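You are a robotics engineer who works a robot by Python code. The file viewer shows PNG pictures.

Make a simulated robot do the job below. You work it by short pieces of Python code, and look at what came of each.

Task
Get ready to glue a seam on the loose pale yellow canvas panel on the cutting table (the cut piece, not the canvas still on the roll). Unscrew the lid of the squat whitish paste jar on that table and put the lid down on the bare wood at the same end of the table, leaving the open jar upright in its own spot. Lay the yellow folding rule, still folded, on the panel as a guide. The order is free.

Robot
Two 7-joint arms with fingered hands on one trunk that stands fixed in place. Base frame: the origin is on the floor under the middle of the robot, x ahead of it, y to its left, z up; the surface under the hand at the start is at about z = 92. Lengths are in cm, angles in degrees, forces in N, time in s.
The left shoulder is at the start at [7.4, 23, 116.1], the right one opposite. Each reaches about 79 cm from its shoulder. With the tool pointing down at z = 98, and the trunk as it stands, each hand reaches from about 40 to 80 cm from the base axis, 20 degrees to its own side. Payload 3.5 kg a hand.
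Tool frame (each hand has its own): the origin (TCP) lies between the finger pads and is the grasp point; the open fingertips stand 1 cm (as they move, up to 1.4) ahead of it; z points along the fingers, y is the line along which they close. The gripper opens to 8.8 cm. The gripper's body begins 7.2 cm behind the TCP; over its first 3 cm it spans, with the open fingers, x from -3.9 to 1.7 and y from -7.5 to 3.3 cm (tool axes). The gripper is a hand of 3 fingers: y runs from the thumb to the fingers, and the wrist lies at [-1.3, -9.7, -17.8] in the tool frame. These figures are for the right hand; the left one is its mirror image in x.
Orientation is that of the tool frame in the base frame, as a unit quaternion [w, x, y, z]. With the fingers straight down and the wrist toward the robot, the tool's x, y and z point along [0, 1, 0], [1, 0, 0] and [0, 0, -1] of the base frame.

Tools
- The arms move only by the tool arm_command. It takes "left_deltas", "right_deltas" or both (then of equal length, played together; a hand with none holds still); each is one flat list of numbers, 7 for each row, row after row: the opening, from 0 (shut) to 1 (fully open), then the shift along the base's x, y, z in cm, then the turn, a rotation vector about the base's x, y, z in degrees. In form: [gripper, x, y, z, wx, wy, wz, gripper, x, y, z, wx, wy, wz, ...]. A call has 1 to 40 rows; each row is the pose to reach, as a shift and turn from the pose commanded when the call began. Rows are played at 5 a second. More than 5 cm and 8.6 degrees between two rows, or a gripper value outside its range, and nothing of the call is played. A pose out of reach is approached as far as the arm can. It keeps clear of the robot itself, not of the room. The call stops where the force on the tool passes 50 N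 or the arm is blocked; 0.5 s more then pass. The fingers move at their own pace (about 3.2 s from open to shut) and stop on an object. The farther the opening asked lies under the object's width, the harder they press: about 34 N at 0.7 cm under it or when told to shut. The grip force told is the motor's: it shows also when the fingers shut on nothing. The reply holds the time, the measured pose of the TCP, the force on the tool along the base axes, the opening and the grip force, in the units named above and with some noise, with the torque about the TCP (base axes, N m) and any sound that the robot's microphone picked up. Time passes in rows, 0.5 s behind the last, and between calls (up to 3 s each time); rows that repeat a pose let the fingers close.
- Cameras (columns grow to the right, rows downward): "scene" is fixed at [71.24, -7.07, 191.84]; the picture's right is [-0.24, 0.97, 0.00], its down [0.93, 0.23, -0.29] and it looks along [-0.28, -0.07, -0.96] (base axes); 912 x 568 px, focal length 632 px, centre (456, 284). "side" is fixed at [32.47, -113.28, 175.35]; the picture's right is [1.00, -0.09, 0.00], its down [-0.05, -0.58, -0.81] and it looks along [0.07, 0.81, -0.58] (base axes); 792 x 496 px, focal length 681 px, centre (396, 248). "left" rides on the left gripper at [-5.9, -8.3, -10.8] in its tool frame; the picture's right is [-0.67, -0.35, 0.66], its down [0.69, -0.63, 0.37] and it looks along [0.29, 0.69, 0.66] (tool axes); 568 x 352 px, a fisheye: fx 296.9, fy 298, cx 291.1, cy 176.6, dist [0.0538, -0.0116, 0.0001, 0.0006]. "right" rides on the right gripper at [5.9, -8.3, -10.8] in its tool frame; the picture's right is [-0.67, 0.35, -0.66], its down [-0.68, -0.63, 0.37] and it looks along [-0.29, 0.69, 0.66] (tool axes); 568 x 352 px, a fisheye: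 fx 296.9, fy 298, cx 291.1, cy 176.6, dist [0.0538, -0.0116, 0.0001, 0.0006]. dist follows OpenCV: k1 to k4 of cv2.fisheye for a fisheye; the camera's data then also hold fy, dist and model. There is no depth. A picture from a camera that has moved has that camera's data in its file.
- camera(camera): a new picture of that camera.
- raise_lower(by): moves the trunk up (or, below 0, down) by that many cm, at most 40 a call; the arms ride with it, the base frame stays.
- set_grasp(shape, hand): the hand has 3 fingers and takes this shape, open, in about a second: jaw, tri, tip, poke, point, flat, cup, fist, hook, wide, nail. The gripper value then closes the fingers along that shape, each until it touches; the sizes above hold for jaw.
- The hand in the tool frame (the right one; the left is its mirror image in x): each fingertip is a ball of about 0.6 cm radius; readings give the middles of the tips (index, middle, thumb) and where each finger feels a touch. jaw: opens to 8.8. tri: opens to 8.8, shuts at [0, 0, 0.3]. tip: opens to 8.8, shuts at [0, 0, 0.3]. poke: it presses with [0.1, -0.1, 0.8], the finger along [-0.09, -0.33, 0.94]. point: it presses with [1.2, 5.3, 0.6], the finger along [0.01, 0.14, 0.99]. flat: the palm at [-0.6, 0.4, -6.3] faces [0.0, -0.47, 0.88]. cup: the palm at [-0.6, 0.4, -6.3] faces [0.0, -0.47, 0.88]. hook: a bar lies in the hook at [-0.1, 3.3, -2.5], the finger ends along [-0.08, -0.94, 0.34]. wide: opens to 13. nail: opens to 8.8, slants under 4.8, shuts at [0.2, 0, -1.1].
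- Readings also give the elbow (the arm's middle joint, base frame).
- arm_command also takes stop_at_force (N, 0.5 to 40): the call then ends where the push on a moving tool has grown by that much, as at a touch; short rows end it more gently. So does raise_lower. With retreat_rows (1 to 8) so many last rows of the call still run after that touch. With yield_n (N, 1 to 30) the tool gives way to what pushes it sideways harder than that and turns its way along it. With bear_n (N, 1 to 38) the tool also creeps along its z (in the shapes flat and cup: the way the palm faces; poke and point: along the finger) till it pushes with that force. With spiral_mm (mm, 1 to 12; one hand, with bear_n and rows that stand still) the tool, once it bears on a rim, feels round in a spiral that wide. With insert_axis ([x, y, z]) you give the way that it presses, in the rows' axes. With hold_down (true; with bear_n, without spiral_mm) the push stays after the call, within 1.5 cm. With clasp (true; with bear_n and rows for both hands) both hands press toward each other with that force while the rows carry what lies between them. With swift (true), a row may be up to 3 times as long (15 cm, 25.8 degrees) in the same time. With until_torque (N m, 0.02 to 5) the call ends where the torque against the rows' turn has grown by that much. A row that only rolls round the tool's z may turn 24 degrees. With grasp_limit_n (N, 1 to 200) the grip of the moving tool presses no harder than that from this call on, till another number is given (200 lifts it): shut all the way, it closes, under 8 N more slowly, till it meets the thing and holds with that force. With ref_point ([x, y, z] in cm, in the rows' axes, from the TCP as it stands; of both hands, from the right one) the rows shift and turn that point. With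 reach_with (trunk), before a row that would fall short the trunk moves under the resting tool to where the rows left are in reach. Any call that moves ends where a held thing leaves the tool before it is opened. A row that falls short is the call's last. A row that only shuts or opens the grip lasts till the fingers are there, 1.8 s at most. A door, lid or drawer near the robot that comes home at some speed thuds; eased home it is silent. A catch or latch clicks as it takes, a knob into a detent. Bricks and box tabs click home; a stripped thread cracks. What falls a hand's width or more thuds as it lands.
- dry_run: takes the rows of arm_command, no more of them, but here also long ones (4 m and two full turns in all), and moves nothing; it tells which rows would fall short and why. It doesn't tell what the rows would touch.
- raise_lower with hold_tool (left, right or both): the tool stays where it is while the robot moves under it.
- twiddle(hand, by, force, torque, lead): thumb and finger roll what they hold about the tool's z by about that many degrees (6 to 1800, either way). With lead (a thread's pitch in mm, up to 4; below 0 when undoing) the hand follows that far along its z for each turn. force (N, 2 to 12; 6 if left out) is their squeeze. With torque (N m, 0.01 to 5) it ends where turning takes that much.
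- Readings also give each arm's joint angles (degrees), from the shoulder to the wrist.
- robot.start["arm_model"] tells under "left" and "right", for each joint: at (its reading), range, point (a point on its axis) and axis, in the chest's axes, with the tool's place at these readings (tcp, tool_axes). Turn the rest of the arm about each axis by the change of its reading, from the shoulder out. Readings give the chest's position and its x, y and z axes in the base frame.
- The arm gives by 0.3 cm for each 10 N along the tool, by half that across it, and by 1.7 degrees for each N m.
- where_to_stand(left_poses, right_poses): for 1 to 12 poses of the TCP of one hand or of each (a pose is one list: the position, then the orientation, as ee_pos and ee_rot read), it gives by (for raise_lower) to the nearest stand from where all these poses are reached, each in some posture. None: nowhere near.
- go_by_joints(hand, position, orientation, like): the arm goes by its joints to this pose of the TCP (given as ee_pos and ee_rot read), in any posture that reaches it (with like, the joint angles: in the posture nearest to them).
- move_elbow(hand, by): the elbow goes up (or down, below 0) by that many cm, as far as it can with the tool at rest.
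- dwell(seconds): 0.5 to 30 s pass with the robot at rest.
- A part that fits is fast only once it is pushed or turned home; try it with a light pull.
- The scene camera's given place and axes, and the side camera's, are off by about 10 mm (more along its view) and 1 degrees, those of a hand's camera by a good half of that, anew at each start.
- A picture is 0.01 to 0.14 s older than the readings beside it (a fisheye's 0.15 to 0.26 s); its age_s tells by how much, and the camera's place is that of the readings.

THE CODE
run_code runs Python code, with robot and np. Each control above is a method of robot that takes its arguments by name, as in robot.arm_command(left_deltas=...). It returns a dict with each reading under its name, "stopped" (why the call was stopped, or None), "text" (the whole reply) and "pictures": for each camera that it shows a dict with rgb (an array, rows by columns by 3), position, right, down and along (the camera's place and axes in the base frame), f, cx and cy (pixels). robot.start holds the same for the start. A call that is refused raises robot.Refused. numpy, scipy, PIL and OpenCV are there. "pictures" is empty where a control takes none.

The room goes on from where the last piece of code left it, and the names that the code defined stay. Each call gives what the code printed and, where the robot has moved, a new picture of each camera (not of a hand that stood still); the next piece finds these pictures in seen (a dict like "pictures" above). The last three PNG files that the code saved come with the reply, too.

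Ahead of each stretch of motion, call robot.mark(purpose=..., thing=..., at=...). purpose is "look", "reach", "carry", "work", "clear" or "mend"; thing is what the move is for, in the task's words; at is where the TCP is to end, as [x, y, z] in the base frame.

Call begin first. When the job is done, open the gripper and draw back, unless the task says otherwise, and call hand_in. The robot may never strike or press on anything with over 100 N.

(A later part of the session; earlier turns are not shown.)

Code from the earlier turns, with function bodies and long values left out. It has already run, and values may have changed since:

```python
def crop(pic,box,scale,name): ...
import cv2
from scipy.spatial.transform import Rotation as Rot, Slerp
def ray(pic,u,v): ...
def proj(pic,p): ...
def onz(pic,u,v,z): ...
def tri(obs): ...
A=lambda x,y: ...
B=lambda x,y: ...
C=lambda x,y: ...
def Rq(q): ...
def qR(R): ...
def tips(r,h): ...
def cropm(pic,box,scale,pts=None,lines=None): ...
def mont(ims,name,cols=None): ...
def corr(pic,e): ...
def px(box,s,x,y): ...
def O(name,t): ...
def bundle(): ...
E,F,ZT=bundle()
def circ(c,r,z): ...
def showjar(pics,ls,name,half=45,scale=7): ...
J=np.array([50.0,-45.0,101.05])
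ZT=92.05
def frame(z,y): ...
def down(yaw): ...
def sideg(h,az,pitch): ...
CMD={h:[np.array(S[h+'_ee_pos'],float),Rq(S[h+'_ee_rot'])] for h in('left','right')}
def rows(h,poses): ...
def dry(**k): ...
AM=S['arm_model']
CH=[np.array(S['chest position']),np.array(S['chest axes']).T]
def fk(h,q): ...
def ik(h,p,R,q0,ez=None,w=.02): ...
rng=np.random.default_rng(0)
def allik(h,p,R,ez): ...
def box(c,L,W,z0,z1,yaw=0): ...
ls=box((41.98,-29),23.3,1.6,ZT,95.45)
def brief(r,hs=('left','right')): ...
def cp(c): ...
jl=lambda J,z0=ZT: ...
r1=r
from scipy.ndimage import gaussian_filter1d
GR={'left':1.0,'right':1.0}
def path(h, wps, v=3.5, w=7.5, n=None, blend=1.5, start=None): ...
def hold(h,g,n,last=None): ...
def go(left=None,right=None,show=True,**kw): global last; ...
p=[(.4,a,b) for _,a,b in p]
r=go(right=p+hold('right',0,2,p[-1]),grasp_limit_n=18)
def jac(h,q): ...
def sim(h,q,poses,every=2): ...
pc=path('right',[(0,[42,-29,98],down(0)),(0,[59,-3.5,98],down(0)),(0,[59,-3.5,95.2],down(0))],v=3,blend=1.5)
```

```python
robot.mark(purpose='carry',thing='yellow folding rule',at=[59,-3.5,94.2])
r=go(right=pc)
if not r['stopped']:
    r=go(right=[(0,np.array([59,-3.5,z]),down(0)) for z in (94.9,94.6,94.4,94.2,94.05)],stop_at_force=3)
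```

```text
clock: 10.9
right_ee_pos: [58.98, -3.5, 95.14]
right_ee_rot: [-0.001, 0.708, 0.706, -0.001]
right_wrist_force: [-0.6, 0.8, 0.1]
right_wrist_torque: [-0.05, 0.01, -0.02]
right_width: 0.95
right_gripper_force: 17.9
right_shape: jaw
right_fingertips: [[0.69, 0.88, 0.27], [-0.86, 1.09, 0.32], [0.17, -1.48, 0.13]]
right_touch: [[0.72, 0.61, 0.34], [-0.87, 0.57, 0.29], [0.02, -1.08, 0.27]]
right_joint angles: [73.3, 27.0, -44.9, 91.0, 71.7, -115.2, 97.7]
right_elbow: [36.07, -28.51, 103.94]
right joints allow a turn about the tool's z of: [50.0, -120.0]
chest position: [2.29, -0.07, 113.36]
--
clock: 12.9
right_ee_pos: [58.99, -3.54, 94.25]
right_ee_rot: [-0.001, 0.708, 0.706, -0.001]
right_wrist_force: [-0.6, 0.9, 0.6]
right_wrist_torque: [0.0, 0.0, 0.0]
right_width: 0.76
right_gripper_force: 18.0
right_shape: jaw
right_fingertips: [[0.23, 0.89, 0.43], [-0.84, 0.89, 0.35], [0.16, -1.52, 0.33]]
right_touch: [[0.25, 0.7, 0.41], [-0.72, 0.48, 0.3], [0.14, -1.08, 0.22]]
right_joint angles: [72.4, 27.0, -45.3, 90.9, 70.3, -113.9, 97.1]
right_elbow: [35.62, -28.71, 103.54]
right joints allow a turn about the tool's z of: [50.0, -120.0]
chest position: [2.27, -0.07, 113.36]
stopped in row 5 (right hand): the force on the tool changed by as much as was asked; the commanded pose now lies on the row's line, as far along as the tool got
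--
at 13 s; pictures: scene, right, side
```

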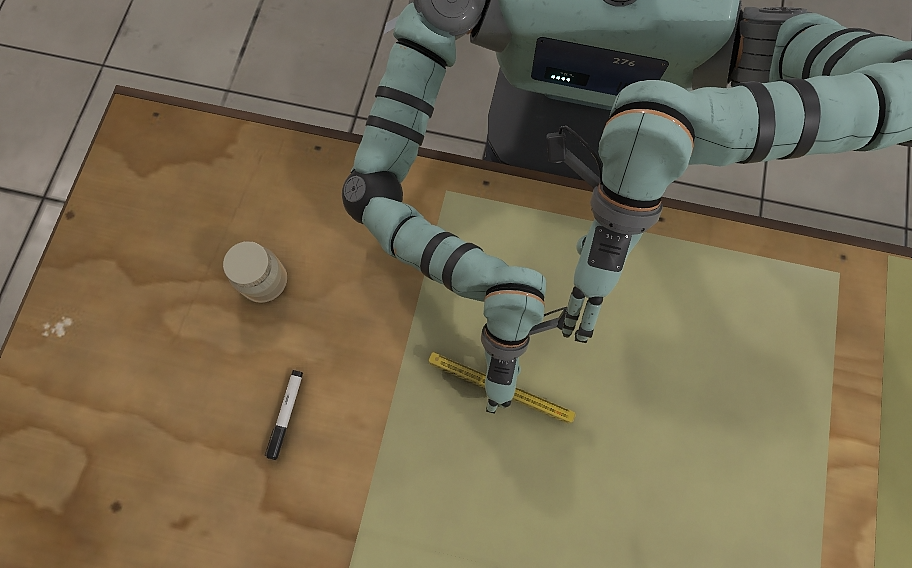

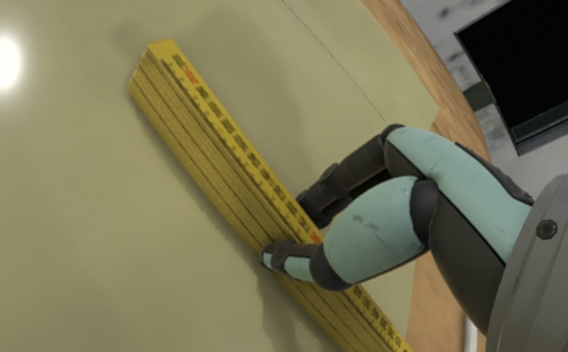

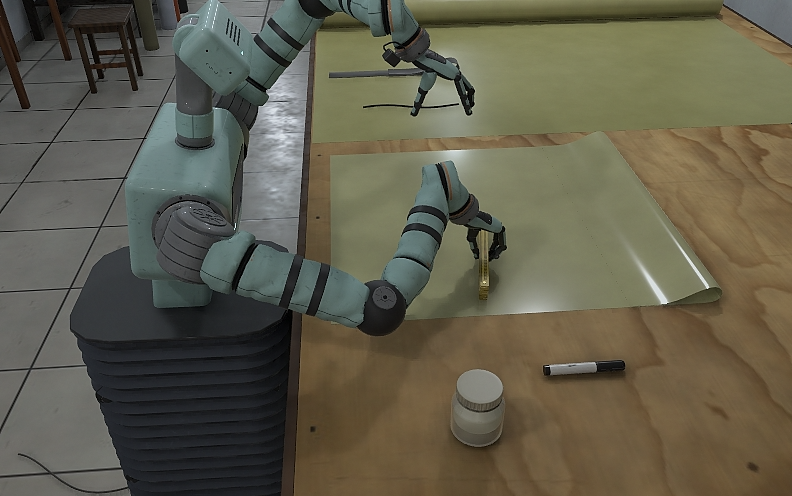

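```python
a=onz(cp('scene'),430.5,356.5,95.5); b=onz(cp('scene'),574,416,95.5); print(a,b)
c=(a+b)/2; yaw=-np.degrees(np.arctan2(b[0]-a[0],b[1]-a[1])); print(c,yaw)
l2=box(c,23.3,1.6,ZT+.05,95.5,yaw)
mont([cropm(cp('right'),(100,20,440,352),2,tips(last,'right'),l2),cropm(cp('side'),(450,210,520,310),7,None,l2),cropm(cp('scene'),(420,330,590,440),4,None,l2)],'a.png')
az=75; Rj=sideg('right',az,18); zj=Rj.apply([0,0,1]); hj=np.array([np.cos(np.radians(az)),np.sin(np.radians(az)),0])
g=np.array([50,-45.05,95.0])+hj*1.0
sl=Slerp([0,1],Rot.concatenate([down(0),Rj])); print(np.degrees((Rj*down(0).inv()).as_rotvec()))
pa=path('right',[(.5,[59,-3.5,98.5],down(0)),(1,[54,-25,108],sl(.3)),(1,[49,-46,109],sl(.72)),(1,g-10*hj+[0,0,8],Rj)],v=3.8,w=7,blend=2,start=(.45,*CMD['right']))
qq=sim('right',last['right_joint angles'],pa)
pb=path('right',[(1,g-6*hj+[0,0,1.5],Rj),(1,g,Rj)],v=2,start=pa[-1]); qq=sim('right',qq,pb,4)
pw=path('right',[(1,g+[0,0,2],Rj),(1,[45,-8,97],sideg('right',90,18)),(1,[45,-8,95],sideg('right',90,18))],v=3,start=pb[-1]); qq=sim('right',qq,pw,3)
```

```text
[ 56.7  -14.99  95.5 ] [60.53  7.9  95.5 ]
[58.61 -3.55 95.5 ] -9.493630467188414
[ 71.57  -9.42 -12.97]
[59.  -3.6 95.5] [  73.   27.  -45.   90.   72. -115.   97.] elbow [ 36. -29. 104.]
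[58.4 -6.3 99.7] [  74.   32.  -40.   96.   79. -119.   99.] elbow [ 36. -31. 105.]
[ 56.9 -12.6 102.5] [  68.   43.  -31.  106.   86. -117.   98.] elbow [ 33. -37. 105.]
[ 55.4 -19.  105.4] [  61.   53.  -20.  110.   93. -112.   93.] elbow [ 30. -43. 106.]
[ 53.9 -25.5 107.8] [  52.   60.   -7.  111.  100. -107.   86.] elbow [ 26. -47. 106.]
[ 52.2 -32.4 108.4] [  38.   62.   11.  108.  106. -101.   76.] elbow [ 21. -49. 103.]
[ 50.6 -39.3 108.7] [  29.   61.   25.  100.  115. -100.   67.] elbow [ 17. -50. 101.]
[ 49.  -46.  108.5] [  24.   60.   35.   89.  124. -102.   59.] elbow [ 16. -50. 100.]
[ 48.1 -51.1 105. ] [  22.   55.   41.   76.  130. -104.   52.] elbow [ 15. -49.  98.]
[ 47.7 -53.7 103. ] [  23.   53.   44.   67.  133. -105.   49.] elbow [ 15. -49.  98.]
[ 47.8 -53.4 102.4] [  22.   52.   44.   68.  132. -105.   48.] elbow [ 15. -48.  97.]
[ 48.8 -49.4  96.7] [  20.   43.   43.   74.  126. -100.   44.] elbow [ 15. -45.  93.]
[ 50.3 -44.1  95. ] [ 20.  35.  40.  84. 118. -94.  46.] elbow [ 14. -42.  90.]
[ 50.2 -43.9  95.8] [ 20.  36.  40.  85. 118. -94.  47.] elbow [ 14. -42.  90.]
[ 49.3 -37.4  97. ] [ 17.  32.  36.  98. 114. -91.  54.] elbow [ 13. -41.  89.]
[ 48.  -28.9  97. ] [ 15.  25.  29. 111. 107. -88.  60.] elbow [ 12. -37.  86.]
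[ 46.8 -20.4  97. ] [ 15.  18.  20. 121.  97. -86.  65.] elbow [ 12. -34.  85.]
[ 45.6 -11.8  97. ] [ 16.  10.  10. 126.  86. -86.  69.] elbow [ 13. -29.  84.]
[45. -8. 95.] [ 14.   5.   4. 125.  80. -84.  65.] elbow [ 12. -26.  83.]
at 13 s; pictures: none, as the robot has not moved
```

```python
mont([cropm(cp('right'),(100,20,440,352),2,tips(last,'right'),l2),cropm(cp('side'),(450,210,520,310),7,None,l2),cropm(cp('scene'),(420,330,590,440),4,None,l2)],'d.png')
pre=g-10*hj+[0,0,7]
q0=sim('right',last['right_joint angles'],[(1,np.array([58,-8,103.]),down(0))])
for ez in (110,116):
    q,e,el,wr=ik('right',pre,Rj,[8,71,2,77,150,-61,13],ez,.001); print('EZ',q,e,el)
    for s in np.linspace(0,1,11):
        a,b,c=fk('right',q0+(q-q0)*s); print('    ',a,b[:,2],c[3], 'd jar',np.hypot(*(a-J)[:2]).round(1))
    pb=path('right',[(1,g-6*hj+[0,0,1.5],Rj),(1,g,Rj)],v=2,start=(1,pre,Rj)); qq=sim('right',q,pb,4)
    qq=sim('right',qq,pw,3)
```

```text
[ 58.  -8. 103.] [  77.   35.  -39.   96.   86. -125.  100.] elbow [ 36. -32. 108.]
EZ [  6.38  74.32  15.06  65.56 164.   -76.03  21.94] 0.014421112391632646 [  9.28 -53.08 105.25]
     [ 58.  -8. 103.] [-0. -0. -1.] [ 36.25 -31.85 107.74] d jar 37.9
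     [ 57.27 -11.86  99.01] [-0.2   0.11 -0.97] [ 34.48 -34.97 105.37] d jar 33.9
     [ 56.14 -15.6   96.01] [-0.34  0.25 -0.91] [ 32.23 -37.94 103.37] d jar 30.0
     [ 54.91 -19.38  94.02] [-0.43  0.4  -0.81] [ 29.61 -40.74 101.82] d jar 26.1
     [ 53.76 -23.36  92.94] [-0.45  0.54 -0.71] [ 26.69 -43.32 100.76] d jar 22.0
     [ 52.74 -27.66  92.69] [-0.42  0.67 -0.61] [ 23.58 -45.66 100.24] d jar 17.6
     [ 51.84 -32.37  93.19] [-0.34  0.79 -0.52] [ 20.41 -47.73 100.25] d jar 12.8
     [ 50.95 -37.47  94.37] [-0.22  0.87 -0.44] [ 17.29 -49.51 100.8 ] d jar 7.6
     [ 49.99 -42.85  96.24] [-0.08  0.92 -0.38] [ 14.32 -50.99 101.86] d jar 2.2
     [ 48.9  -48.34  98.79] [ 0.08  0.94 -0.34] [ 11.62 -52.18 103.36] d jar 3.5
     [ 47.67 -53.74 102.  ] [ 0.25  0.92 -0.31] [  9.28 -53.08 105.25] d jar 9.0
[ 47.8 -53.4 101.5] [  6.  74.  15.  66. 163. -75.  21.] elbow [  9. -53. 105.]
[ 48.9 -49.2  96.5] [  5.  68.  12.  74. 157. -66.  17.] elbow [  9. -52. 102.]
[ 50.3 -44.1  95. ] [  5.  65.   8.  83. 150. -55.  17.] elbow [  9. -51. 100.]
[ 50.2 -43.9  95.8] [  5.  66.   8.  84. 150. -54.  18.] elbow [  8. -52. 101.]
[ 49.3 -37.4  97. ] [  2.  68.   6.  97. 144. -43.  22.] elbow [  7. -52. 102.]
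[ 48.  -28.9  97. ] [  4.  71.  -3. 111. 134. -29.  26.] elbow [  8. -52. 103.]
[ 46.8 -20.4  97. ] [ 17.  79. -24. 121. 119. -10.  35.] elbow [ 12. -53. 106.]
[ 45.6 -11.8  97. ] [ 60.  83. -76. 128. 128.  17.  20.] elbow [ 21. -51. 113.]
[45. -8. 95.] [ 65.  76. -83. 127. 131.  23.  11.] elbow [ 24. -49. 111.]
EZ [  6.38  74.33  15.05  65.57 164.   -76.02  21.94] 0.03261967070021844 [  9.27 -53.08 105.25]
     [ 58.  -8. 103.] [-0. -0. -1.] [ 36.25 -31.85 107.74] d jar 37.9
     [ 57.27 -11.86  99.01] [-0.2   0.11 -0.97] [ 34.48 -34.97 105.37] d jar 33.9
     [ 56.14 -15.6   96.01] [-0.34  0.25 -0.91] [ 32.23 -37.94 103.37] d jar 30.0
     [ 54.91 -19.38  94.02] [-0.43  0.4  -0.81] [ 29.6  -40.74 101.82] d jar 26.1
     [ 53.76 -23.36  92.94] [-0.45  0.54 -0.71] [ 26.68 -43.33 100.76] d jar 22.0
     [ 52.74 -27.67  92.69] [-0.42  0.67 -0.61] [ 23.58 -45.66 100.24] d jar 17.5
     [ 51.83 -32.38  93.19] [-0.34  0.79 -0.52] [ 20.41 -47.73 100.25] d jar 12.8
     [ 50.95 -37.47  94.37] [-0.22  0.87 -0.44] [ 17.28 -49.51 100.81] d jar 7.6
     [ 49.99 -42.85  96.24] [-0.08  0.92 -0.38] [ 14.32 -50.99 101.86] d jar 2.2
     [ 48.9  -48.34  98.79] [ 0.08  0.94 -0.34] [ 11.62 -52.18 103.37] d jar 3.5
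     [ 47.67 -53.74 102.01] [ 0.25  0.92 -0.31] [  9.27 -53.08 105.25] d jar 9.0
[ 47.8 -53.4 101.5] [  6.  74.  15.  66. 163. -75.  21.] elbow [  9. -53. 105.]
[ 48.9 -49.2  96.5] [  5.  68.  12.  74. 157. -66.  17.] elbow [  9. -52. 102.]
[ 50.3 -44.1  95. ] [  5.  65.   8.  83. 150. -55.  17.] elbow [  9. -51. 100.]
[ 50.2 -43.9  95.8] [  5.  66.   8.  84. 150. -54.  18.] elbow [  8. -52. 101.]
[ 49.3 -37.4  97. ] [  2.  68.   6.  97. 144. -43.  22.] elbow [  7. -52. 102.]
[ 48.  -28.9  97. ] [  4.  71.  -3. 111. 134. -29.  26.] elbow [  8. -52. 103.]
[ 46.8 -20.4  97. ] [ 17.  79. -24. 121. 119. -10.  35.] elbow [ 12. -53. 106.]
[ 45.6 -11.8  97. ] [ 60.  83. -76. 128. 128.  17.  20.] elbow [ 21. -51. 113.]
[45. -8. 95.] [ 65.  76. -83. 127. 131.  23.  11.] elbow [ 24. -49. 111.]
at 13 s; pictures: none, as the robot has not moved
```

View /workdir/runs/start0/d.png

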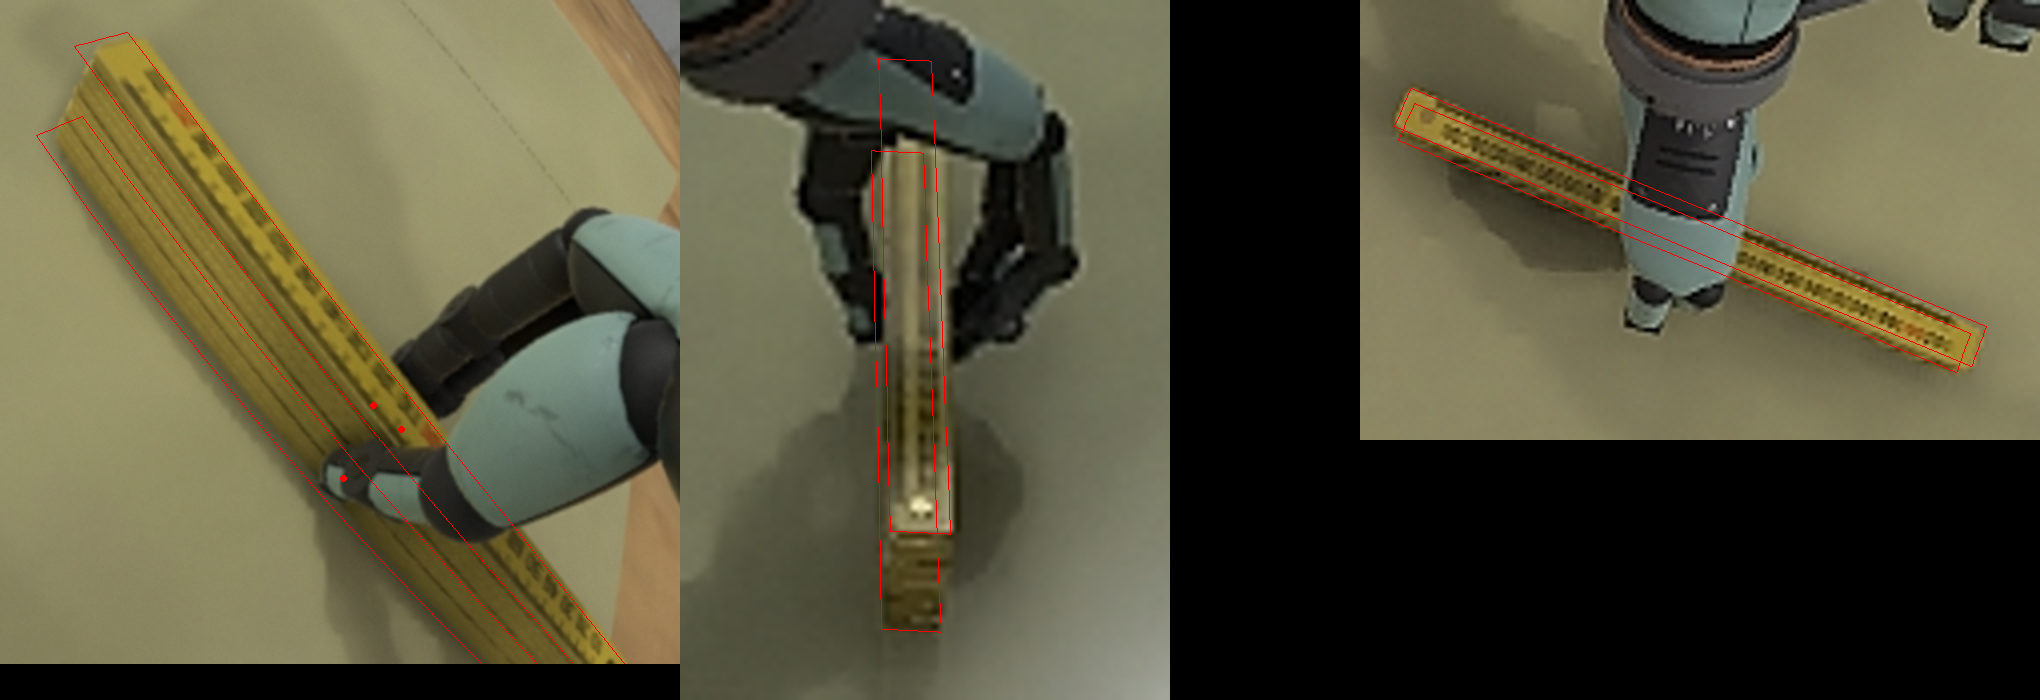

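```python
def fkj(h,q):
    m=AM[h]; R=np.eye(3); t=np.zeros(3); pts=[]; ax=[]
    for i in range(7):
        p=np.array(m['point'][i]); a=np.array(m['axis'][i]); a=a/np.linalg.norm(a)
        pts.append(R@p+t); ax.append(R@a)
        Ri=cv2.Rodrigues(a*np.radians(q[i]-m['at'][i]))[0]
        t=t+R@(p-Ri@p); R=R@Ri
    p=CH[0]+CH[1]@(R@np.array(m['tcp'])+t); Rt=CH[1]@R@np.array(m['tool_axes']).T
    pts=CH[0]+np.array(pts)@CH[1].T; ax=np.array(ax)@CH[1].T
    return p,Rt,pts,np.vstack([np.cross(ax,p-pts).T,ax.T*30])*np.pi/180
def sim(h,q,poses,every=0):
    q=np.array(q,float); Q=[];EL=[]
    for k,(g_,p,R) in enumerate(poses):
        Rm=R.as_matrix()
        for f in (.25,.33,.5,1,1):
            a,b,c,Jm=fkj(h,q); e=np.r_[p-a,cv2.Rodrigues(Rm@b.T)[0].ravel()*30]
            q=q+f*Jm.T@np.linalg.solve(Jm@Jm.T+1e-4*np.eye(6),e)
        Q.append(q);EL.append(c[3])
        if every and (k%every==0 or k==len(poses)-1): print(np.round(p,1),q.round(0),'elbow',c[3].round(0))
    return np.array(Q),np.array(EL)
qn=last['right_joint angles']
def H(az): return np.array([np.cos(np.radians(az)),np.sin(np.radians(az)),0])
for az in (30,45,60):
  Rj=sideg('right',az,20); hj=H(az); g=np.array([50,-45.05,95.0])+hj
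  sl=Slerp([0,1],Rot.concatenate([down(0),Rj])); pre=g-10*hj+[0,0,8]
  for f1,f2 in((.1,.5),(.35,.75),(.7,1)):
    pa=path('right',[(.5,[59,-3.5,98.5],down(0)),(1,[52,-22,107],sl(f1)),(1,[46,-40,108],sl(f2)),(1,pre,Rj),(1,g-6*hj+[0,0,1.5],Rj),(1,g,Rj)],v=3.8,w=7,blend=2)
    Q,EL=sim('right',qn,pa); print(az,f1,len(pa),Q[-1].round(0),EL[-1].round(0),'min',EL[:,2].min().round())
  q,e,el,wr=ik('right',g,Rj,Q[-1],103,.001); print('  good',q.round(),el.round(),wr.round())
  for azw in (70,90,110):
    pw=path('right',[(1,g+[0,0,2],Rj),(1,[45,-9,97],sideg('right',azw,20)),(1,[45,-9,95],sideg('right',azw,20))],v=3,start=(1,g,Rj))
    Q,EL=sim('right',q,pw); print('     ',azw,Q[-1].round(),EL[-1].round(),'step',np.abs(np.diff(Q,axis=0)).max().round(),'q4',Q[:,3].max().round(),'min el',EL[:,2].min().round())
```

```text
30 0.1 24 [ 16.   9.  43. 119.  54. -72.  73.] [ 12. -30.  84.] min 84.0
30 0.35 21 [ 11.  16.  37. 118.  52. -66.  80.] [ 10. -34.  84.] min 84.0
30 0.7 24 [  3.  30.  26. 118.  46. -54.  95.] [  6. -40.  87.] min 87.0
  good [ -9.  70.   5. 117.  11. -37. 158.] [  4. -52. 103.] [ 31. -45. 100.]
      70 [ 24.  55. -37. 137.  16. -52. 144.] [ 16. -47.  95.] step 4.0 q4 139.0 min el 95.0
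      90 [ 40.  71. -51. 127.  21. -16. 132.] [ 20. -50. 104.] step 7.0 q4 131.0 min el 104.0
      110 [ 62.  74. -74. 113.  -6.  18. 145.] [ 24. -49. 110.] step 12.0 q4 123.0 min el 104.0
45 0.1 24 [ 18.  15.  47. 110.  77. -82.  62.] [ 13. -33.  85.] min 85.0
45 0.35 21 [ 14.  19.  43. 110.  77. -76.  64.] [ 11. -35.  85.] min 85.0
45 0.7 24 [  7.  28.  35. 110.  77. -63.  67.] [  8. -40.  87.] min 87.0
  good [-10.  70.   9. 108.  51. -15. 104.] [  3. -52. 103.] [ 32. -50. 100.]
      70 [ 14.  38. -22. 136.  30. -55. 116.] [ 12. -41.  89.] step 4.0 q4 138.0 min el 89.0
      90 [ 27.  60. -33. 126.  55. -26.  95.] [ 17. -48.  98.] step 5.0 q4 129.0 min el 98.0
      110 [ 70.  75. -84. 113.  14.  19. 127.] [ 25. -48. 112.] step 12.0 q4 120.0 min el 103.0
60 0.1 23 [ 19.  24.  47.  99.  97. -90.  55.] [ 14. -37.  87.] min 87.0
60 0.35 22 [ 17.  26.  44.  98.  98. -86.  54.] [ 13. -39.  87.] min 87.0
60 0.7 23 [ 13.  32.  39.  98. 100. -77.  53.] [ 11. -41.  88.] min 88.0
  good [ -6.  70.   8.  97. 134. -25.  24.] [  5. -53. 103.] [ 34. -54. 100.]
      70 [ 44.  68. -61. 138. 152.  54. -34.] [ 21. -49. 104.] step 12.0 q4 140.0 min el 104.0
      90 [ 61.  77. -77. 128. 141.  19.   2.] [ 23. -50. 111.] step 14.0 q4 129.0 min el 104.0
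      110 [ 35.  59. -34. 112. 123. -37.  34.] [ 20. -47.  99.] step 5.0 q4 115.0 min el 99.0
at 13 s; pictures: none, as the robot has not moved
```

```python
up=path('right',[(.5,[59,-3.5,99],down(0)),(1,[54,-22,111],down(0))],v=3.5,blend=2,start=(.45,*CMD['right']))
Q,EL=sim('right',qn,up); q0=Q[-1]; print(q0,EL[-1])
for az,ez in((35,104),(40,105),(45,106),(50,106)):
    Rj=sideg('right',az,20); hj=H(az); g=np.array([50,-45.05,95.0])+hj; pre=g-11*hj+[0,0,12]
    q,e,el,wr=ik('right',g,Rj,[-10,70,9,108,51,-15,104],ez,.001)
    pb=path('right',[(1,g-7*hj+[0,0,2],Rj),(1,pre,Rj)],v=2,start=(1,g,Rj)); Q,EL=sim('right',q,pb); qp=Q[-1]
    print(az,'g',q.round(),el.round(),'pre',qp.round(),EL[-1].round())
    print('    ',[tuple(fk('right',q0+(qp-q0)*s)[0].round().astype(int).tolist()) for s in np.linspace(0,1,9)])
    for azw in (75,85,95):
        pw=path('right',[(1,g+[0,0,2],Rj),(1,[45,-9,97],sideg('right',azw,20)),(1,[45,-9,95],sideg('right',azw,20))],v=3,start=(1,g,Rj))
        Q,EL=sim('right',q,pw); print('     ',azw,Q[-1].round(),EL[-1].round(),'step',np.abs(np.diff(Q,axis=0)).max().round(),'q4',Q[:,3].max().round(),'q7',Q[:,6].max().round(),'min el',EL[:,2].min().round())
```

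```text
[  74.41   58.37  -26.13  107.5   108.02 -130.08   95.78] [ 31.16 -42.74 112.25]
35 g [-11.  72.   5. 114.  12. -28. 153.] [  3. -53. 104.] pre [-66.  79.  59. 120.  26. -10. 151.] [ -6. -52. 118.]
     [(54, -22, 111), (55, -26, 106), (55, -32, 102), (54, -39, 100), (52, -46, 99), (49, -51, 101), (46, -54, 103), (44, -54, 106), (42, -51, 107)]
      75 [ 26.  59. -37. 135.  18. -43. 139.] [ 17. -48.  97.] step 5.0 q4 137.0 q7 154.0 min el 97.0
      85 [ 33.  67. -44. 130.  22. -25. 134.] [ 19. -49. 102.] step 6.0 q4 133.0 q7 154.0 min el 102.0
      95 [ 47.  74. -58. 124.  20.  -7. 131.] [ 21. -50. 107.] step 8.0 q4 128.0 q7 154.0 min el 105.0
40 g [-12.  74.   6. 112.  15. -19. 147.] [  4. -53. 105.] pre [-70.  82.  61. 114.  22.   2. 150.] [ -5. -52. 120.]
     [(54, -22, 111), (55, -26, 106), (56, -33, 102), (55, -41, 100), (52, -48, 100), (49, -54, 101), (46, -56, 104), (44, -55, 106), (42, -51, 107)]
      75 [ 25.  58. -36. 135.  20. -43. 138.] [ 16. -48.  97.] step 4.0 q4 137.0 q7 148.0 min el 97.0
      85 [ 33.  66. -43. 130.  23. -26. 132.] [ 18. -49. 102.] step 6.0 q4 132.0 q7 148.0 min el 102.0
      95 [ 47.  73. -58. 124.  21.  -7. 130.] [ 21. -50. 107.] step 8.0 q4 127.0 q7 148.0 min el 106.0
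45 g [-12.  76.   5. 108.  24. -10. 134.] [  4. -53. 106.] pre [-75.  86.  62. 108.  22.  13. 144.] [ -3. -52. 121.]
     [(54, -22, 111), (56, -27, 105), (56, -34, 102), (55, -42, 99), (53, -50, 100), (49, -56, 102), (47, -58, 105), (45, -56, 107), (43, -52, 107)]
      75 [ 23.  55. -33. 135.  24. -44. 132.] [ 16. -47.  95.] step 4.0 q4 137.0 q7 136.0 min el 95.0
      85 [ 30.  64. -40. 130.  29. -27. 125.] [ 18. -49. 100.] step 5.0 q4 132.0 q7 136.0 min el 100.0
      95 [ 45.  73. -57. 124.  29.  -8. 122.] [ 21. -50. 106.] step 7.0 q4 127.0 q7 136.0 min el 106.0
50 g [-11.  76.   5. 105.  87.  -6.  67.] [  4. -53. 106.] pre [-28.  70.  45. 103. 126. -38.  50.] [ -2. -53. 107.]
     [(54, -22, 111), (53, -23, 107), (52, -25, 104), (51, -28, 102), (50, -32, 102), (49, -36, 102), (47, -42, 103), (46, -47, 104), (44, -53, 107)]
      75 [ 13.  36. -18. 134.  42. -53. 104.] [ 12. -41.  88.] step 5.0 q4 136.0 q7 106.0 min el 88.0
      85 [ 18.  47. -21. 129.  56. -41.  92.] [ 14. -45.  92.] step 4.0 q4 131.0 q7 95.0 min el 92.0
      95 [ 26.  57. -29. 123.  78. -29.  72.] [ 17. -47.  97.] step 4.0 q4 125.0 q7 77.0 min el 97.0
at 13 s; pictures: none, as the robot has not moved
```

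```python
import time
from scipy.optimize import minimize
lo,hi=np.array(AM['right']['range']).T
def build(x):
    az=x[0]; Rj=sideg('right',az,20); hj=H(az); g=np.array([50,-45.05,95.0])+hj; pre=g-11*hj+[0,0,6]
    sl=Slerp([0,1],Rot.concatenate([down(0),Rj]))
    R1=Rot.from_rotvec(np.radians(x[1:4]))*sl(.35); R2=Rot.from_rotvec(np.radians(x[4:7]))*sl(.75)
    pa=path('right',[(.5,[59,-3.5,99],down(0)),(1,x[7:10],R1),(1,x[10:13],R2),(1,pre,Rj)],v=3.8,w=7.5,blend=2.5,start=(.45,*CMD['right']))
    pb=path('right',[(1,g-6*hj+[0,0,1],Rj),(1,g,Rj)],v=2.5,start=pa[-1])
    return pa,pb,g,Rj,hj
def cost(x,v=False):
    pa,pb,g,Rj,hj=build(x); Q,EL=sim('right',qn,pa+pb)
    pts=np.array([p+R.apply([[0,5,0],[0,-5,0],[0,0,0]]) for _,p,R in pa]).reshape(-1,3)
    cl=np.hypot(np.maximum(np.hypot(*(pts-J)[:,:2].T)-4,0),np.maximum(pts[:,2]-101,0)).min()
    m=np.minimum(Q-lo,hi-Q).min()
    L=np.linalg.norm(np.diff([p for _,p,_ in pa],axis=0),axis=1).sum()
    c=len(pa)*.7+L*.1+max(0,102-EL[-1,2])+max(0,6-m)+3*max(0,5-cl)+3*max(0,101-pts[15:,2].min())
    if v: print(x.round(),len(pa),L,Q[-1].round(),EL[-1].round(),m,cl)
    return c
t0=time.time()
for az0 in (10,35,70):
    mu=np.array([az0,0,0,0,0,0,0,52,-20,106,44,-38,106.]); sg=np.array([12]+[15]*6+[3]*6,float); best=(1e9,mu)
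    t1=time.time()
    while time.time()-t1<14:
        X=mu+sg*rng.standard_normal((24,13)); cs=np.array([cost(x) for x in X]); o=np.argsort(cs)
        if cs[o[0]]<best[0]: best=(cs[o[0]],X[o[0]])
        sg=.75*sg+.25*np.sqrt(((X[o[:6]]-mu)**2).mean(0)); mu=X[o[:6]].mean(0)
    print(best[0]); cost(best[1],True); globals()['best%d'%az0]=best[1]
```

```text
23.721147880747203
[ 46.  17. -13. -27.  12. -44. -30.  59. -23. 105.  47. -45. 112.] 25 61.67694893941754 [-12.  78.   4. 108.  18.  -8. 140.] [  4. -54. 107.] 9.263608923496832 4.982182337731517
22.20072235084498
[ 49.   1. -39. -15.   9. -26.  -8.  54. -20. 107.  44. -46. 110.] 22 60.07939537629771 [-11.  80.   2. 105.  27.  -2. 129.] [  5. -54. 108.] 5.2072171867847885 5.21815147860865
23.886075133576618
[ 91.  -2.  -1.  22.   1.   5.  12.  55. -27. 107.  51. -50. 110.] 19 60.22862569678301 [ 21.  55.  16.  66. 147. -93.  28.] [ 15. -48.  97.] 6.686818207150139 5.294967101560271
at 13 s; pictures: none, as the robot has not moved
```

```python
x=np.array([40,1,-38,-15,6,-25,-8,53,-20,107,42,-42,109.])
pa,pb,g,Rj,hj=build(x); cost(x,True)
Q,EL=sim('right',qn,pa+pb,2)
for azw in (90,100):
    pw=path('right',[(1,g+[0,0,2],Rj),(1,[45,-9,97],sideg('right',azw,20)),(1,[45,-9,95],sideg('right',azw,20))],v=3,start=(1,g,Rj))
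    Q2,EL2=sim('right',Q[-1],pw,3)
print(dry(right=pa+pb[1::2]+pw[1::2]))
```

```text
[ 40.   1. -38. -15.   6. -25.  -8.  53. -20. 107.  42. -42. 109.] 22 58.48560289012765 [-11.  74.   6. 112.  16. -19. 145.] [  4. -53. 105.] -0.3401558317722788 5.166908860336265
[59.  -3.6 95.5] [  73.   27.  -45.   90.   72. -115.   97.] elbow [ 36. -29. 104.]
[58.4 -5.  99.6] [  74.   31.  -42.   97.   74. -119.  102.] elbow [ 36. -30. 105.]
[ 57.1  -8.8 101.6] [  66.   38.  -39.  113.   63. -116.  110.] elbow [ 34. -35. 103.]
[ 55.7 -12.6 103.4] [  58.   45.  -36.  125.   50. -112.  116.] elbow [ 30. -39. 102.]
[ 54.3 -16.4 105.3] [  49.   50.  -33.  133.   35. -106.  123.] elbow [ 27. -43. 100.]
[ 52.6 -20.7 106.9] [ 40.  56. -30. 139.  20. -99. 131.] elbow [ 22. -46.  99.]
[ 49.5 -26.9 107.6] [ 21.  72. -13. 144.  18. -81. 141.] elbow [ 14. -52. 104.]
[ 46.3 -33.4 108.2] [-12.  76.  16. 143.  11. -56. 148.] elbow [  4. -53. 106.]
[ 43.2 -39.9 108.6] [-31.  67.  35. 138.  10. -31. 144.] elbow [ -4. -52. 106.]
[ 42.1 -45.8 105.8] [-42.  69.  41. 127.  14. -15. 143.] elbow [ -6. -52. 109.]
[ 42.3 -50.5 101.8] [-50.  76.  40. 116.  18.  -3. 144.] elbow [ -5. -53. 113.]
[ 42.7 -51.1 100.5] [-49.  78.  38. 113.  18.  -1. 144.] elbow [ -4. -53. 113.]
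[ 44.7 -49.5  97.9] [-37.  77.  27. 113.  17.  -6. 144.] elbow [ -2. -53. 110.]
[ 47.4 -47.2  95.8] [-24.  75.  16. 112.  16. -12. 144.] elbow [  0. -53. 107.]
[ 50.2 -44.9  95.1] [-14.  74.   8. 112.  16. -18. 145.] elbow [  3. -53. 105.]
[ 50.8 -44.4  95. ] [-11.  74.   6. 112.  16. -19. 145.] elbow [  4. -53. 105.]
[ 50.7 -44.2  95.8] [-12.  75.   7. 113.  17. -20. 145.] elbow [  4. -53. 105.]
[ 49.7 -37.9  97. ] [-11.  78.   4. 119.  18. -18. 145.] elbow [  4. -54. 107.]
[ 48.3 -29.5  97. ] [ -3.  80.  -6. 125.  18. -17. 142.] elbow [  7. -54. 107.]
[ 47.  -21.1  97. ] [ 13.  80. -22. 129.  20. -17. 139.] elbow [ 11. -53. 107.]
[ 45.6 -12.8  97. ] [ 33.  76. -41. 130.  25. -18. 133.] elbow [ 17. -51. 106.]
[45. -9. 95.] [ 38.  70. -49. 127.  25. -17. 128.] elbow [ 20. -50. 104.]
[ 50.7 -44.2  95.8] [-12.  75.   7. 113.  17. -20. 145.] elbow [  4. -53. 105.]
[ 49.7 -37.9  97. ] [-11.  80.   4. 118.  18. -14. 144.] elbow [  5. -54. 108.]
[ 48.3 -29.5  97. ] [ -1.  83.  -8. 122.  17.  -9. 141.] elbow [  8. -54. 109.]
[ 47.  -21.1  97. ] [ 20.  85. -31. 125.  18.  -4. 137.] elbow [ 13. -53. 109.]
[ 45.6 -12.8  97. ] [ 48.  81. -58. 124.  19.  -1. 134.] elbow [ 19. -51. 110.]
[45. -9. 95.] [ 55.  75. -67. 121.  16.   2. 132.] elbow [ 22. -50. 109.]
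right hand would fall short: row 14, 15 (row 14: joint 4 at its end (1 is at the shoulder); short by 3.5 cm and 5.0 degrees; another posture of the arm reaches the last pose; with reach_with the robot looks for a place from which the rows are in reach)
right fingertips at the last pose, as now bent (base frame): [[45.8, -8.4, 95.0], [45.9, -8.8, 94.0], [43.5, -8.9, 95.0]]
at 13 s; pictures: scene, side
```

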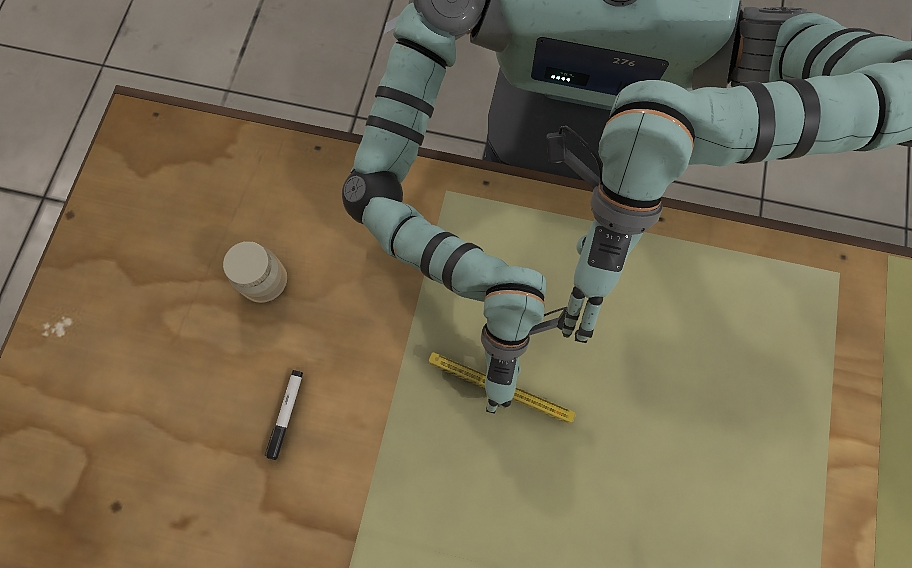

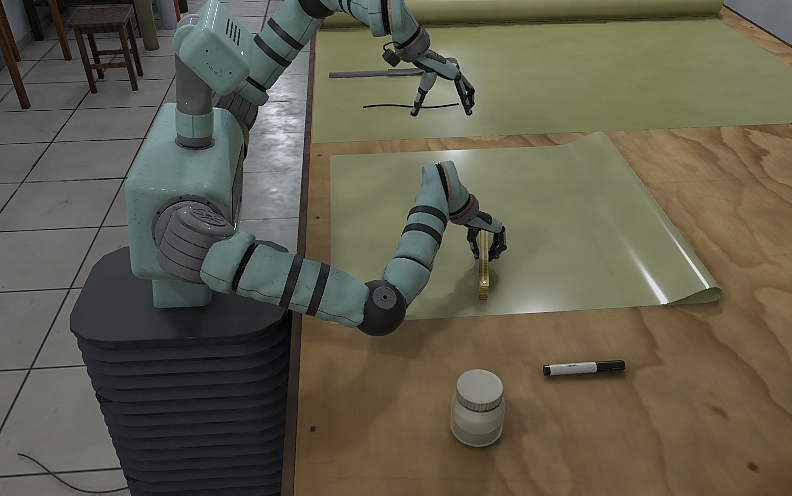

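```python
x=np.array([43,1,-36,-15,6,-27,-8,57,-20,108,45,-44,111.])
pa,pb,g,Rj,hj=build(x); cost(x,True)
Q,EL=sim('right',qn,pa+pb,2)
t=dry(right=pa+pb); print(t)
over=EL[:,0]>16
if t.startswith('every') and EL[over,2].min()>100:
    robot.mark(purpose='clear',thing='yellow folding rule',at=[59,-3.5,99])
    go(right=hold('right',.45,1)+pa[:2],show=False)
    robot.mark(purpose='reach',thing='paste jar',at=[float(a) for a in g])
    go(right=pa[2:])
```

```text
[ 43.   1. -36. -15.   6. -27.  -8.  57. -20. 108.  45. -44. 111.] 22 60.77159772367881 [-11.  73.   7. 110.  30. -15. 127.] [  3. -53. 104.] 7.210198684100902 5.009335583635754
[59.  -3.6 95.5] [  73.   27.  -45.   90.   72. -115.   97.] elbow [ 36. -29. 104.]
[58.8 -5.2 99.8] [  74.   31.  -42.   97.   73. -118.  101.] elbow [ 36. -30. 105.]
[ 58.3  -9.2 102.1] [  67.   39.  -38.  111.   62. -113.  108.] elbow [ 34. -35. 104.]
[ 57.8 -13.2 104.3] [  59.   45.  -34.  121.   49. -107.  113.] elbow [ 31. -39. 102.]
[ 57.3 -17.3 106.5] [ 51.  50. -31. 128.  34. -99. 119.] elbow [ 27. -43. 101.]
[ 55.8 -22.3 108.2] [ 41.  58. -24. 133.  24. -90. 126.] elbow [ 23. -46. 101.]
[ 52.6 -28.9 109.1] [ 21.  71.  -7. 137.  23. -70. 133.] elbow [ 14. -52. 103.]
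[ 49.3 -35.5 109.9] [ -5.  72.  18. 135.  20. -47. 133.] elbow [  5. -53. 104.]
[ 46.  -42.  110.5] [-23.  68.  35. 129.  23. -25. 128.] elbow [ -1. -52. 105.]
[ 44.1 -47.2 106.9] [-39.  72.  41. 121.  28.  -9. 127.] elbow [ -4. -52. 109.]
[ 42.9 -51.1 102. ] [-52.  80.  40. 111.  31.   4. 128.] elbow [ -4. -53. 115.]
[ 43.1 -51.5 100.5] [-51.  82.  38. 109.  32.   6. 129.] elbow [ -3. -53. 115.]
[ 45.  -49.7  97.9] [-37.  79.  26. 109.  32.   0. 127.] elbow [ -2. -53. 111.]
[ 47.6 -47.3  95.8] [-24.  76.  15. 110.  31.  -7. 126.] elbow [  1. -53. 107.]
[ 50.2 -44.9  95.1] [-13.  73.   8. 110.  30. -13. 127.] elbow [  3. -53. 105.]
[ 50.7 -44.4  95. ] [-11.  73.   7. 110.  30. -15. 127.] elbow [  3. -53. 104.]
every row is in reach
right fingertips at the last pose, as now bent (base frame): [[51.7, -44.7, 95.0], [51.3, -45.0, 94.0], [50.0, -43.0, 95.0]]
clock: 20.0
right_ee_pos: [42.6, -51.65, 101.08]
right_ee_rot: [-0.207, 0.762, 0.302, 0.535]
right_wrist_force: [-0.7, -0.2, -0.1]
right_wrist_torque: [0.0, 0.0, -0.01]
right_width: 8.69
right_gripper_force: 0.1
right_shape: jaw
right_fingertips: [[0.53, 4.82, 0.37], [-0.97, 5.02, 0.27], [0.05, -4.95, 0.11]]
right_joint angles: [-54.5, 81.3, 41.0, 110.3, 32.6, 6.4, 128.0]
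right_elbow: [-3.61, -53.06, 115.15]
right joints allow a turn about the tool's z of: [10.0, -360.0]
chest position: [1.89, -0.18, 113.47]
--
at 20 s; pictures: scene, right, side
```

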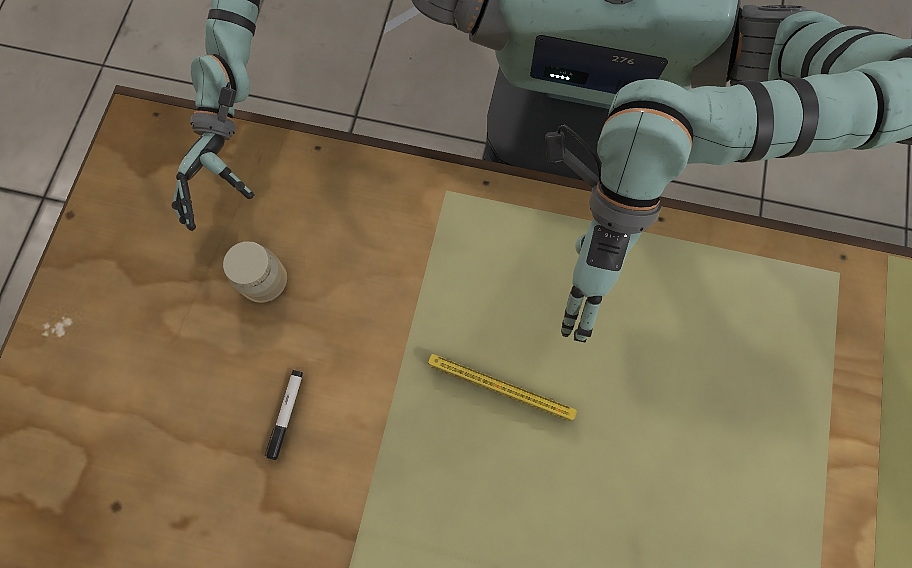

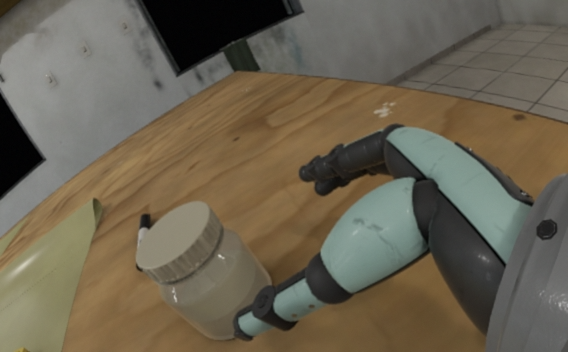

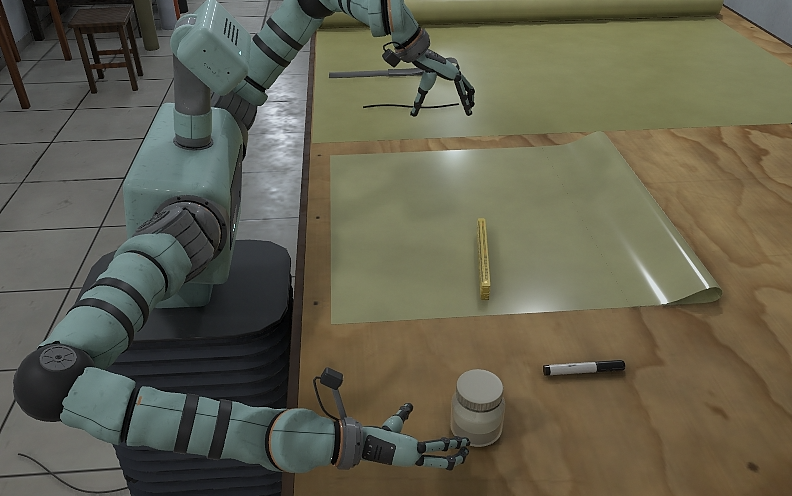

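```python
cropm(cp('right'),(100,150,360,352),5,tips(last,'right'),jl(J)).save('a.png')
cb=tri([(cp('scene'),227,96),(cp('side'),331,378)]); print(cb, Rq(last['right_ee_rot']).inv().apply(cb[0]-last['right_ee_pos']))
seen2=dict(seen); r2=last
r=robot.set_grasp(shape='wide',hand='right'); brief(r,['right']); last=r
```

```text
(array([ 28.93, -51.35, 111.18]), [0.03, 0.03]) [  6.2   -9.45 -12.7 ]
clock: 20.9
right_ee_pos: [42.59, -51.65, 101.07]
right_ee_rot: [-0.207, 0.762, 0.302, 0.535]
right_wrist_force: [0.6, 0.3, 0.8]
right_wrist_torque: [0.02, 0.04, -0.04]
right_width: 12.95
right_gripper_force: 0.0
right_shape: wide
right_fingertips: [[0.48, 6.98, -1.21], [-0.97, 7.04, -1.14], [-0.15, -7.1, -1.28]]
right_joint angles: [-54.5, 81.3, 41.0, 110.3, 32.6, 6.4, 127.9]
right_elbow: [-3.61, -53.06, 115.15]
chest position: [1.89, -0.17, 113.47]
--
at 21 s; pictures: scene, right, side, a.png
```

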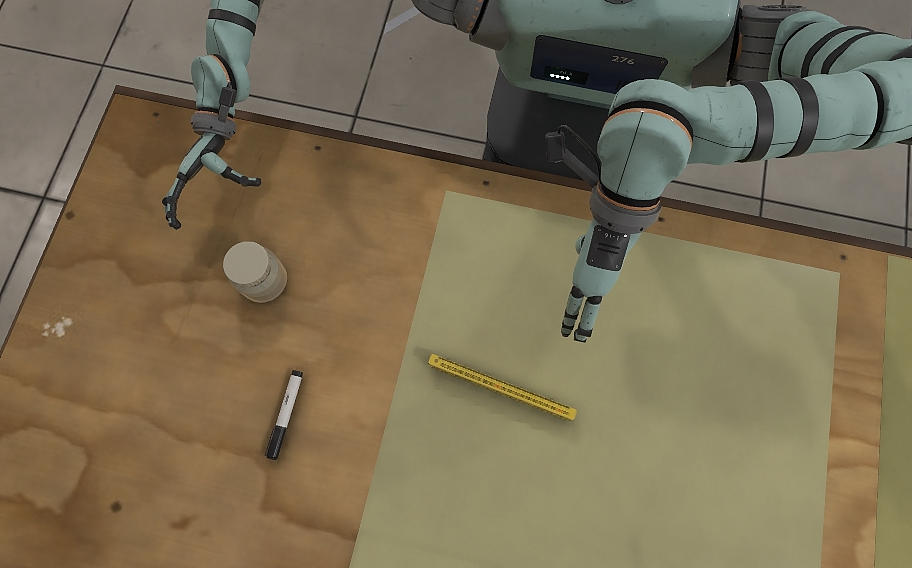

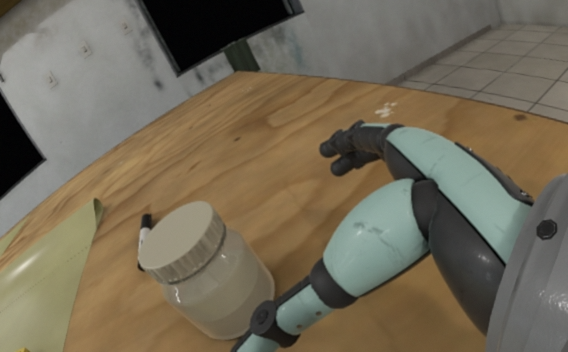

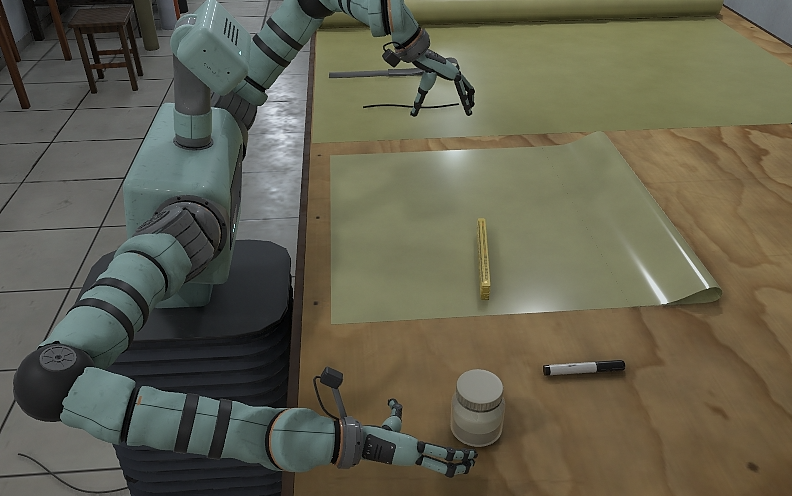

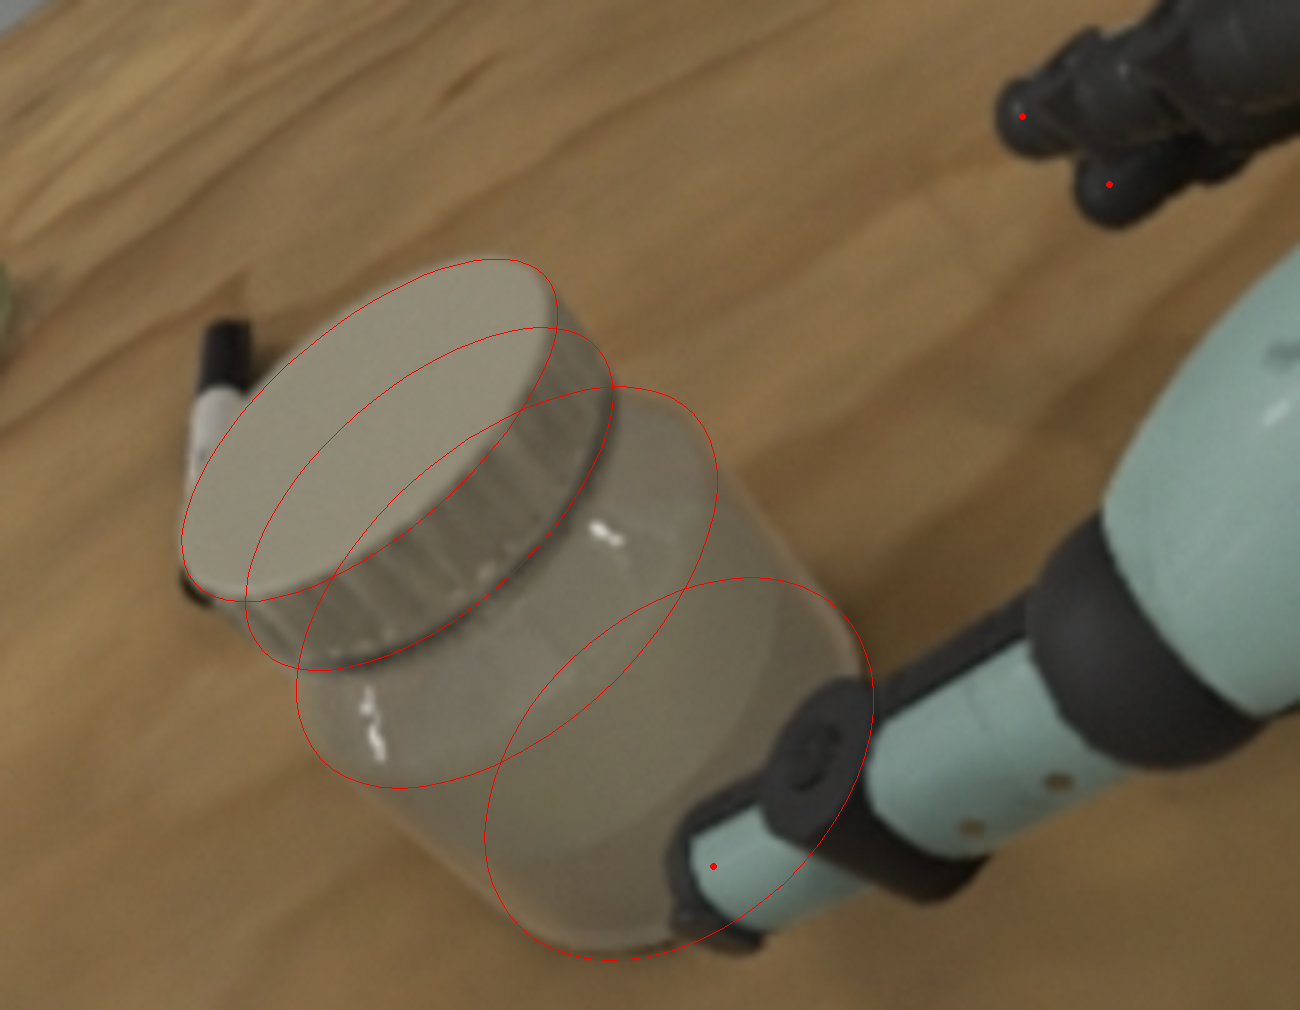

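```python
CMD['right']=[np.array([42.62,-51.7,101.07]),CMD['right'][1]]; print(pa[-1][1])
g=np.array([50.0,-45.03,95.0])+hj*.8
pb=path('right',[(1,g-6*hj+[0,0,1],Rj),(.95,g,Rj)],v=2)
r=go(right=pb)
if not r['stopped'] and np.linalg.norm(r['right_wrist_force'])<4 and np.linalg.norm(r['right_ee_pos']-g)<.4:
    r=go(right=hold('right',0,3),grasp_limit_n=34)
```

```text
[ 42.69 -51.87 101.  ]
clock: 23.2
right_ee_pos: [50.54, -44.48, 94.91]
right_ee_rot: [-0.207, 0.762, 0.302, 0.535]
right_wrist_force: [-0.1, 0.2, -0.7]
right_wrist_torque: [0.04, -0.07, 0.0]
right_width: 12.41
right_gripper_force: 0.1
right_shape: wide
right_fingertips: [[0.54, 6.71, -0.97], [-0.93, 6.74, -0.89], [-0.04, -6.77, -1.02]]
right_joint angles: [-12.1, 71.3, 8.6, 110.5, 31.8, -15.2, 124.7]
right_elbow: [3.08, -52.87, 103.88]
right joints allow a turn about the tool's z of: [120.0, -360.0]
chest position: [1.93, -0.16, 113.47]
--
clock: 26.1
right_ee_pos: [50.52, -44.47, 95.06]
right_ee_rot: [-0.208, 0.761, 0.301, 0.536]
right_wrist_force: [-2.3, 0.5, -0.2]
right_mean force: [0.08, -0.54, 0.32]
right_wrist_torque: [0.06, -0.03, 0.04]
right_width: 7.18
right_gripper_force: 34.5
right_shape: wide
right_fingertips: [[0.58, 4.34, 0.35], [-0.9, 3.59, 0.31], [0.02, -4.76, 0.15]]
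right_touch: [[0.63, 3.44, -1.63], [-0.95, 3.35, 0.24], [0.13, -4.35, -1.68]]
right_joint angles: [-12.2, 71.4, 8.6, 110.4, 31.8, -15.1, 124.7]
right_elbow: [3.03, -52.83, 103.74]
right joints allow a turn about the tool's z of: [120.0, -360.0]
chest position: [1.88, -0.15, 113.47]
--
at 26 s; pictures: scene, right, side
```

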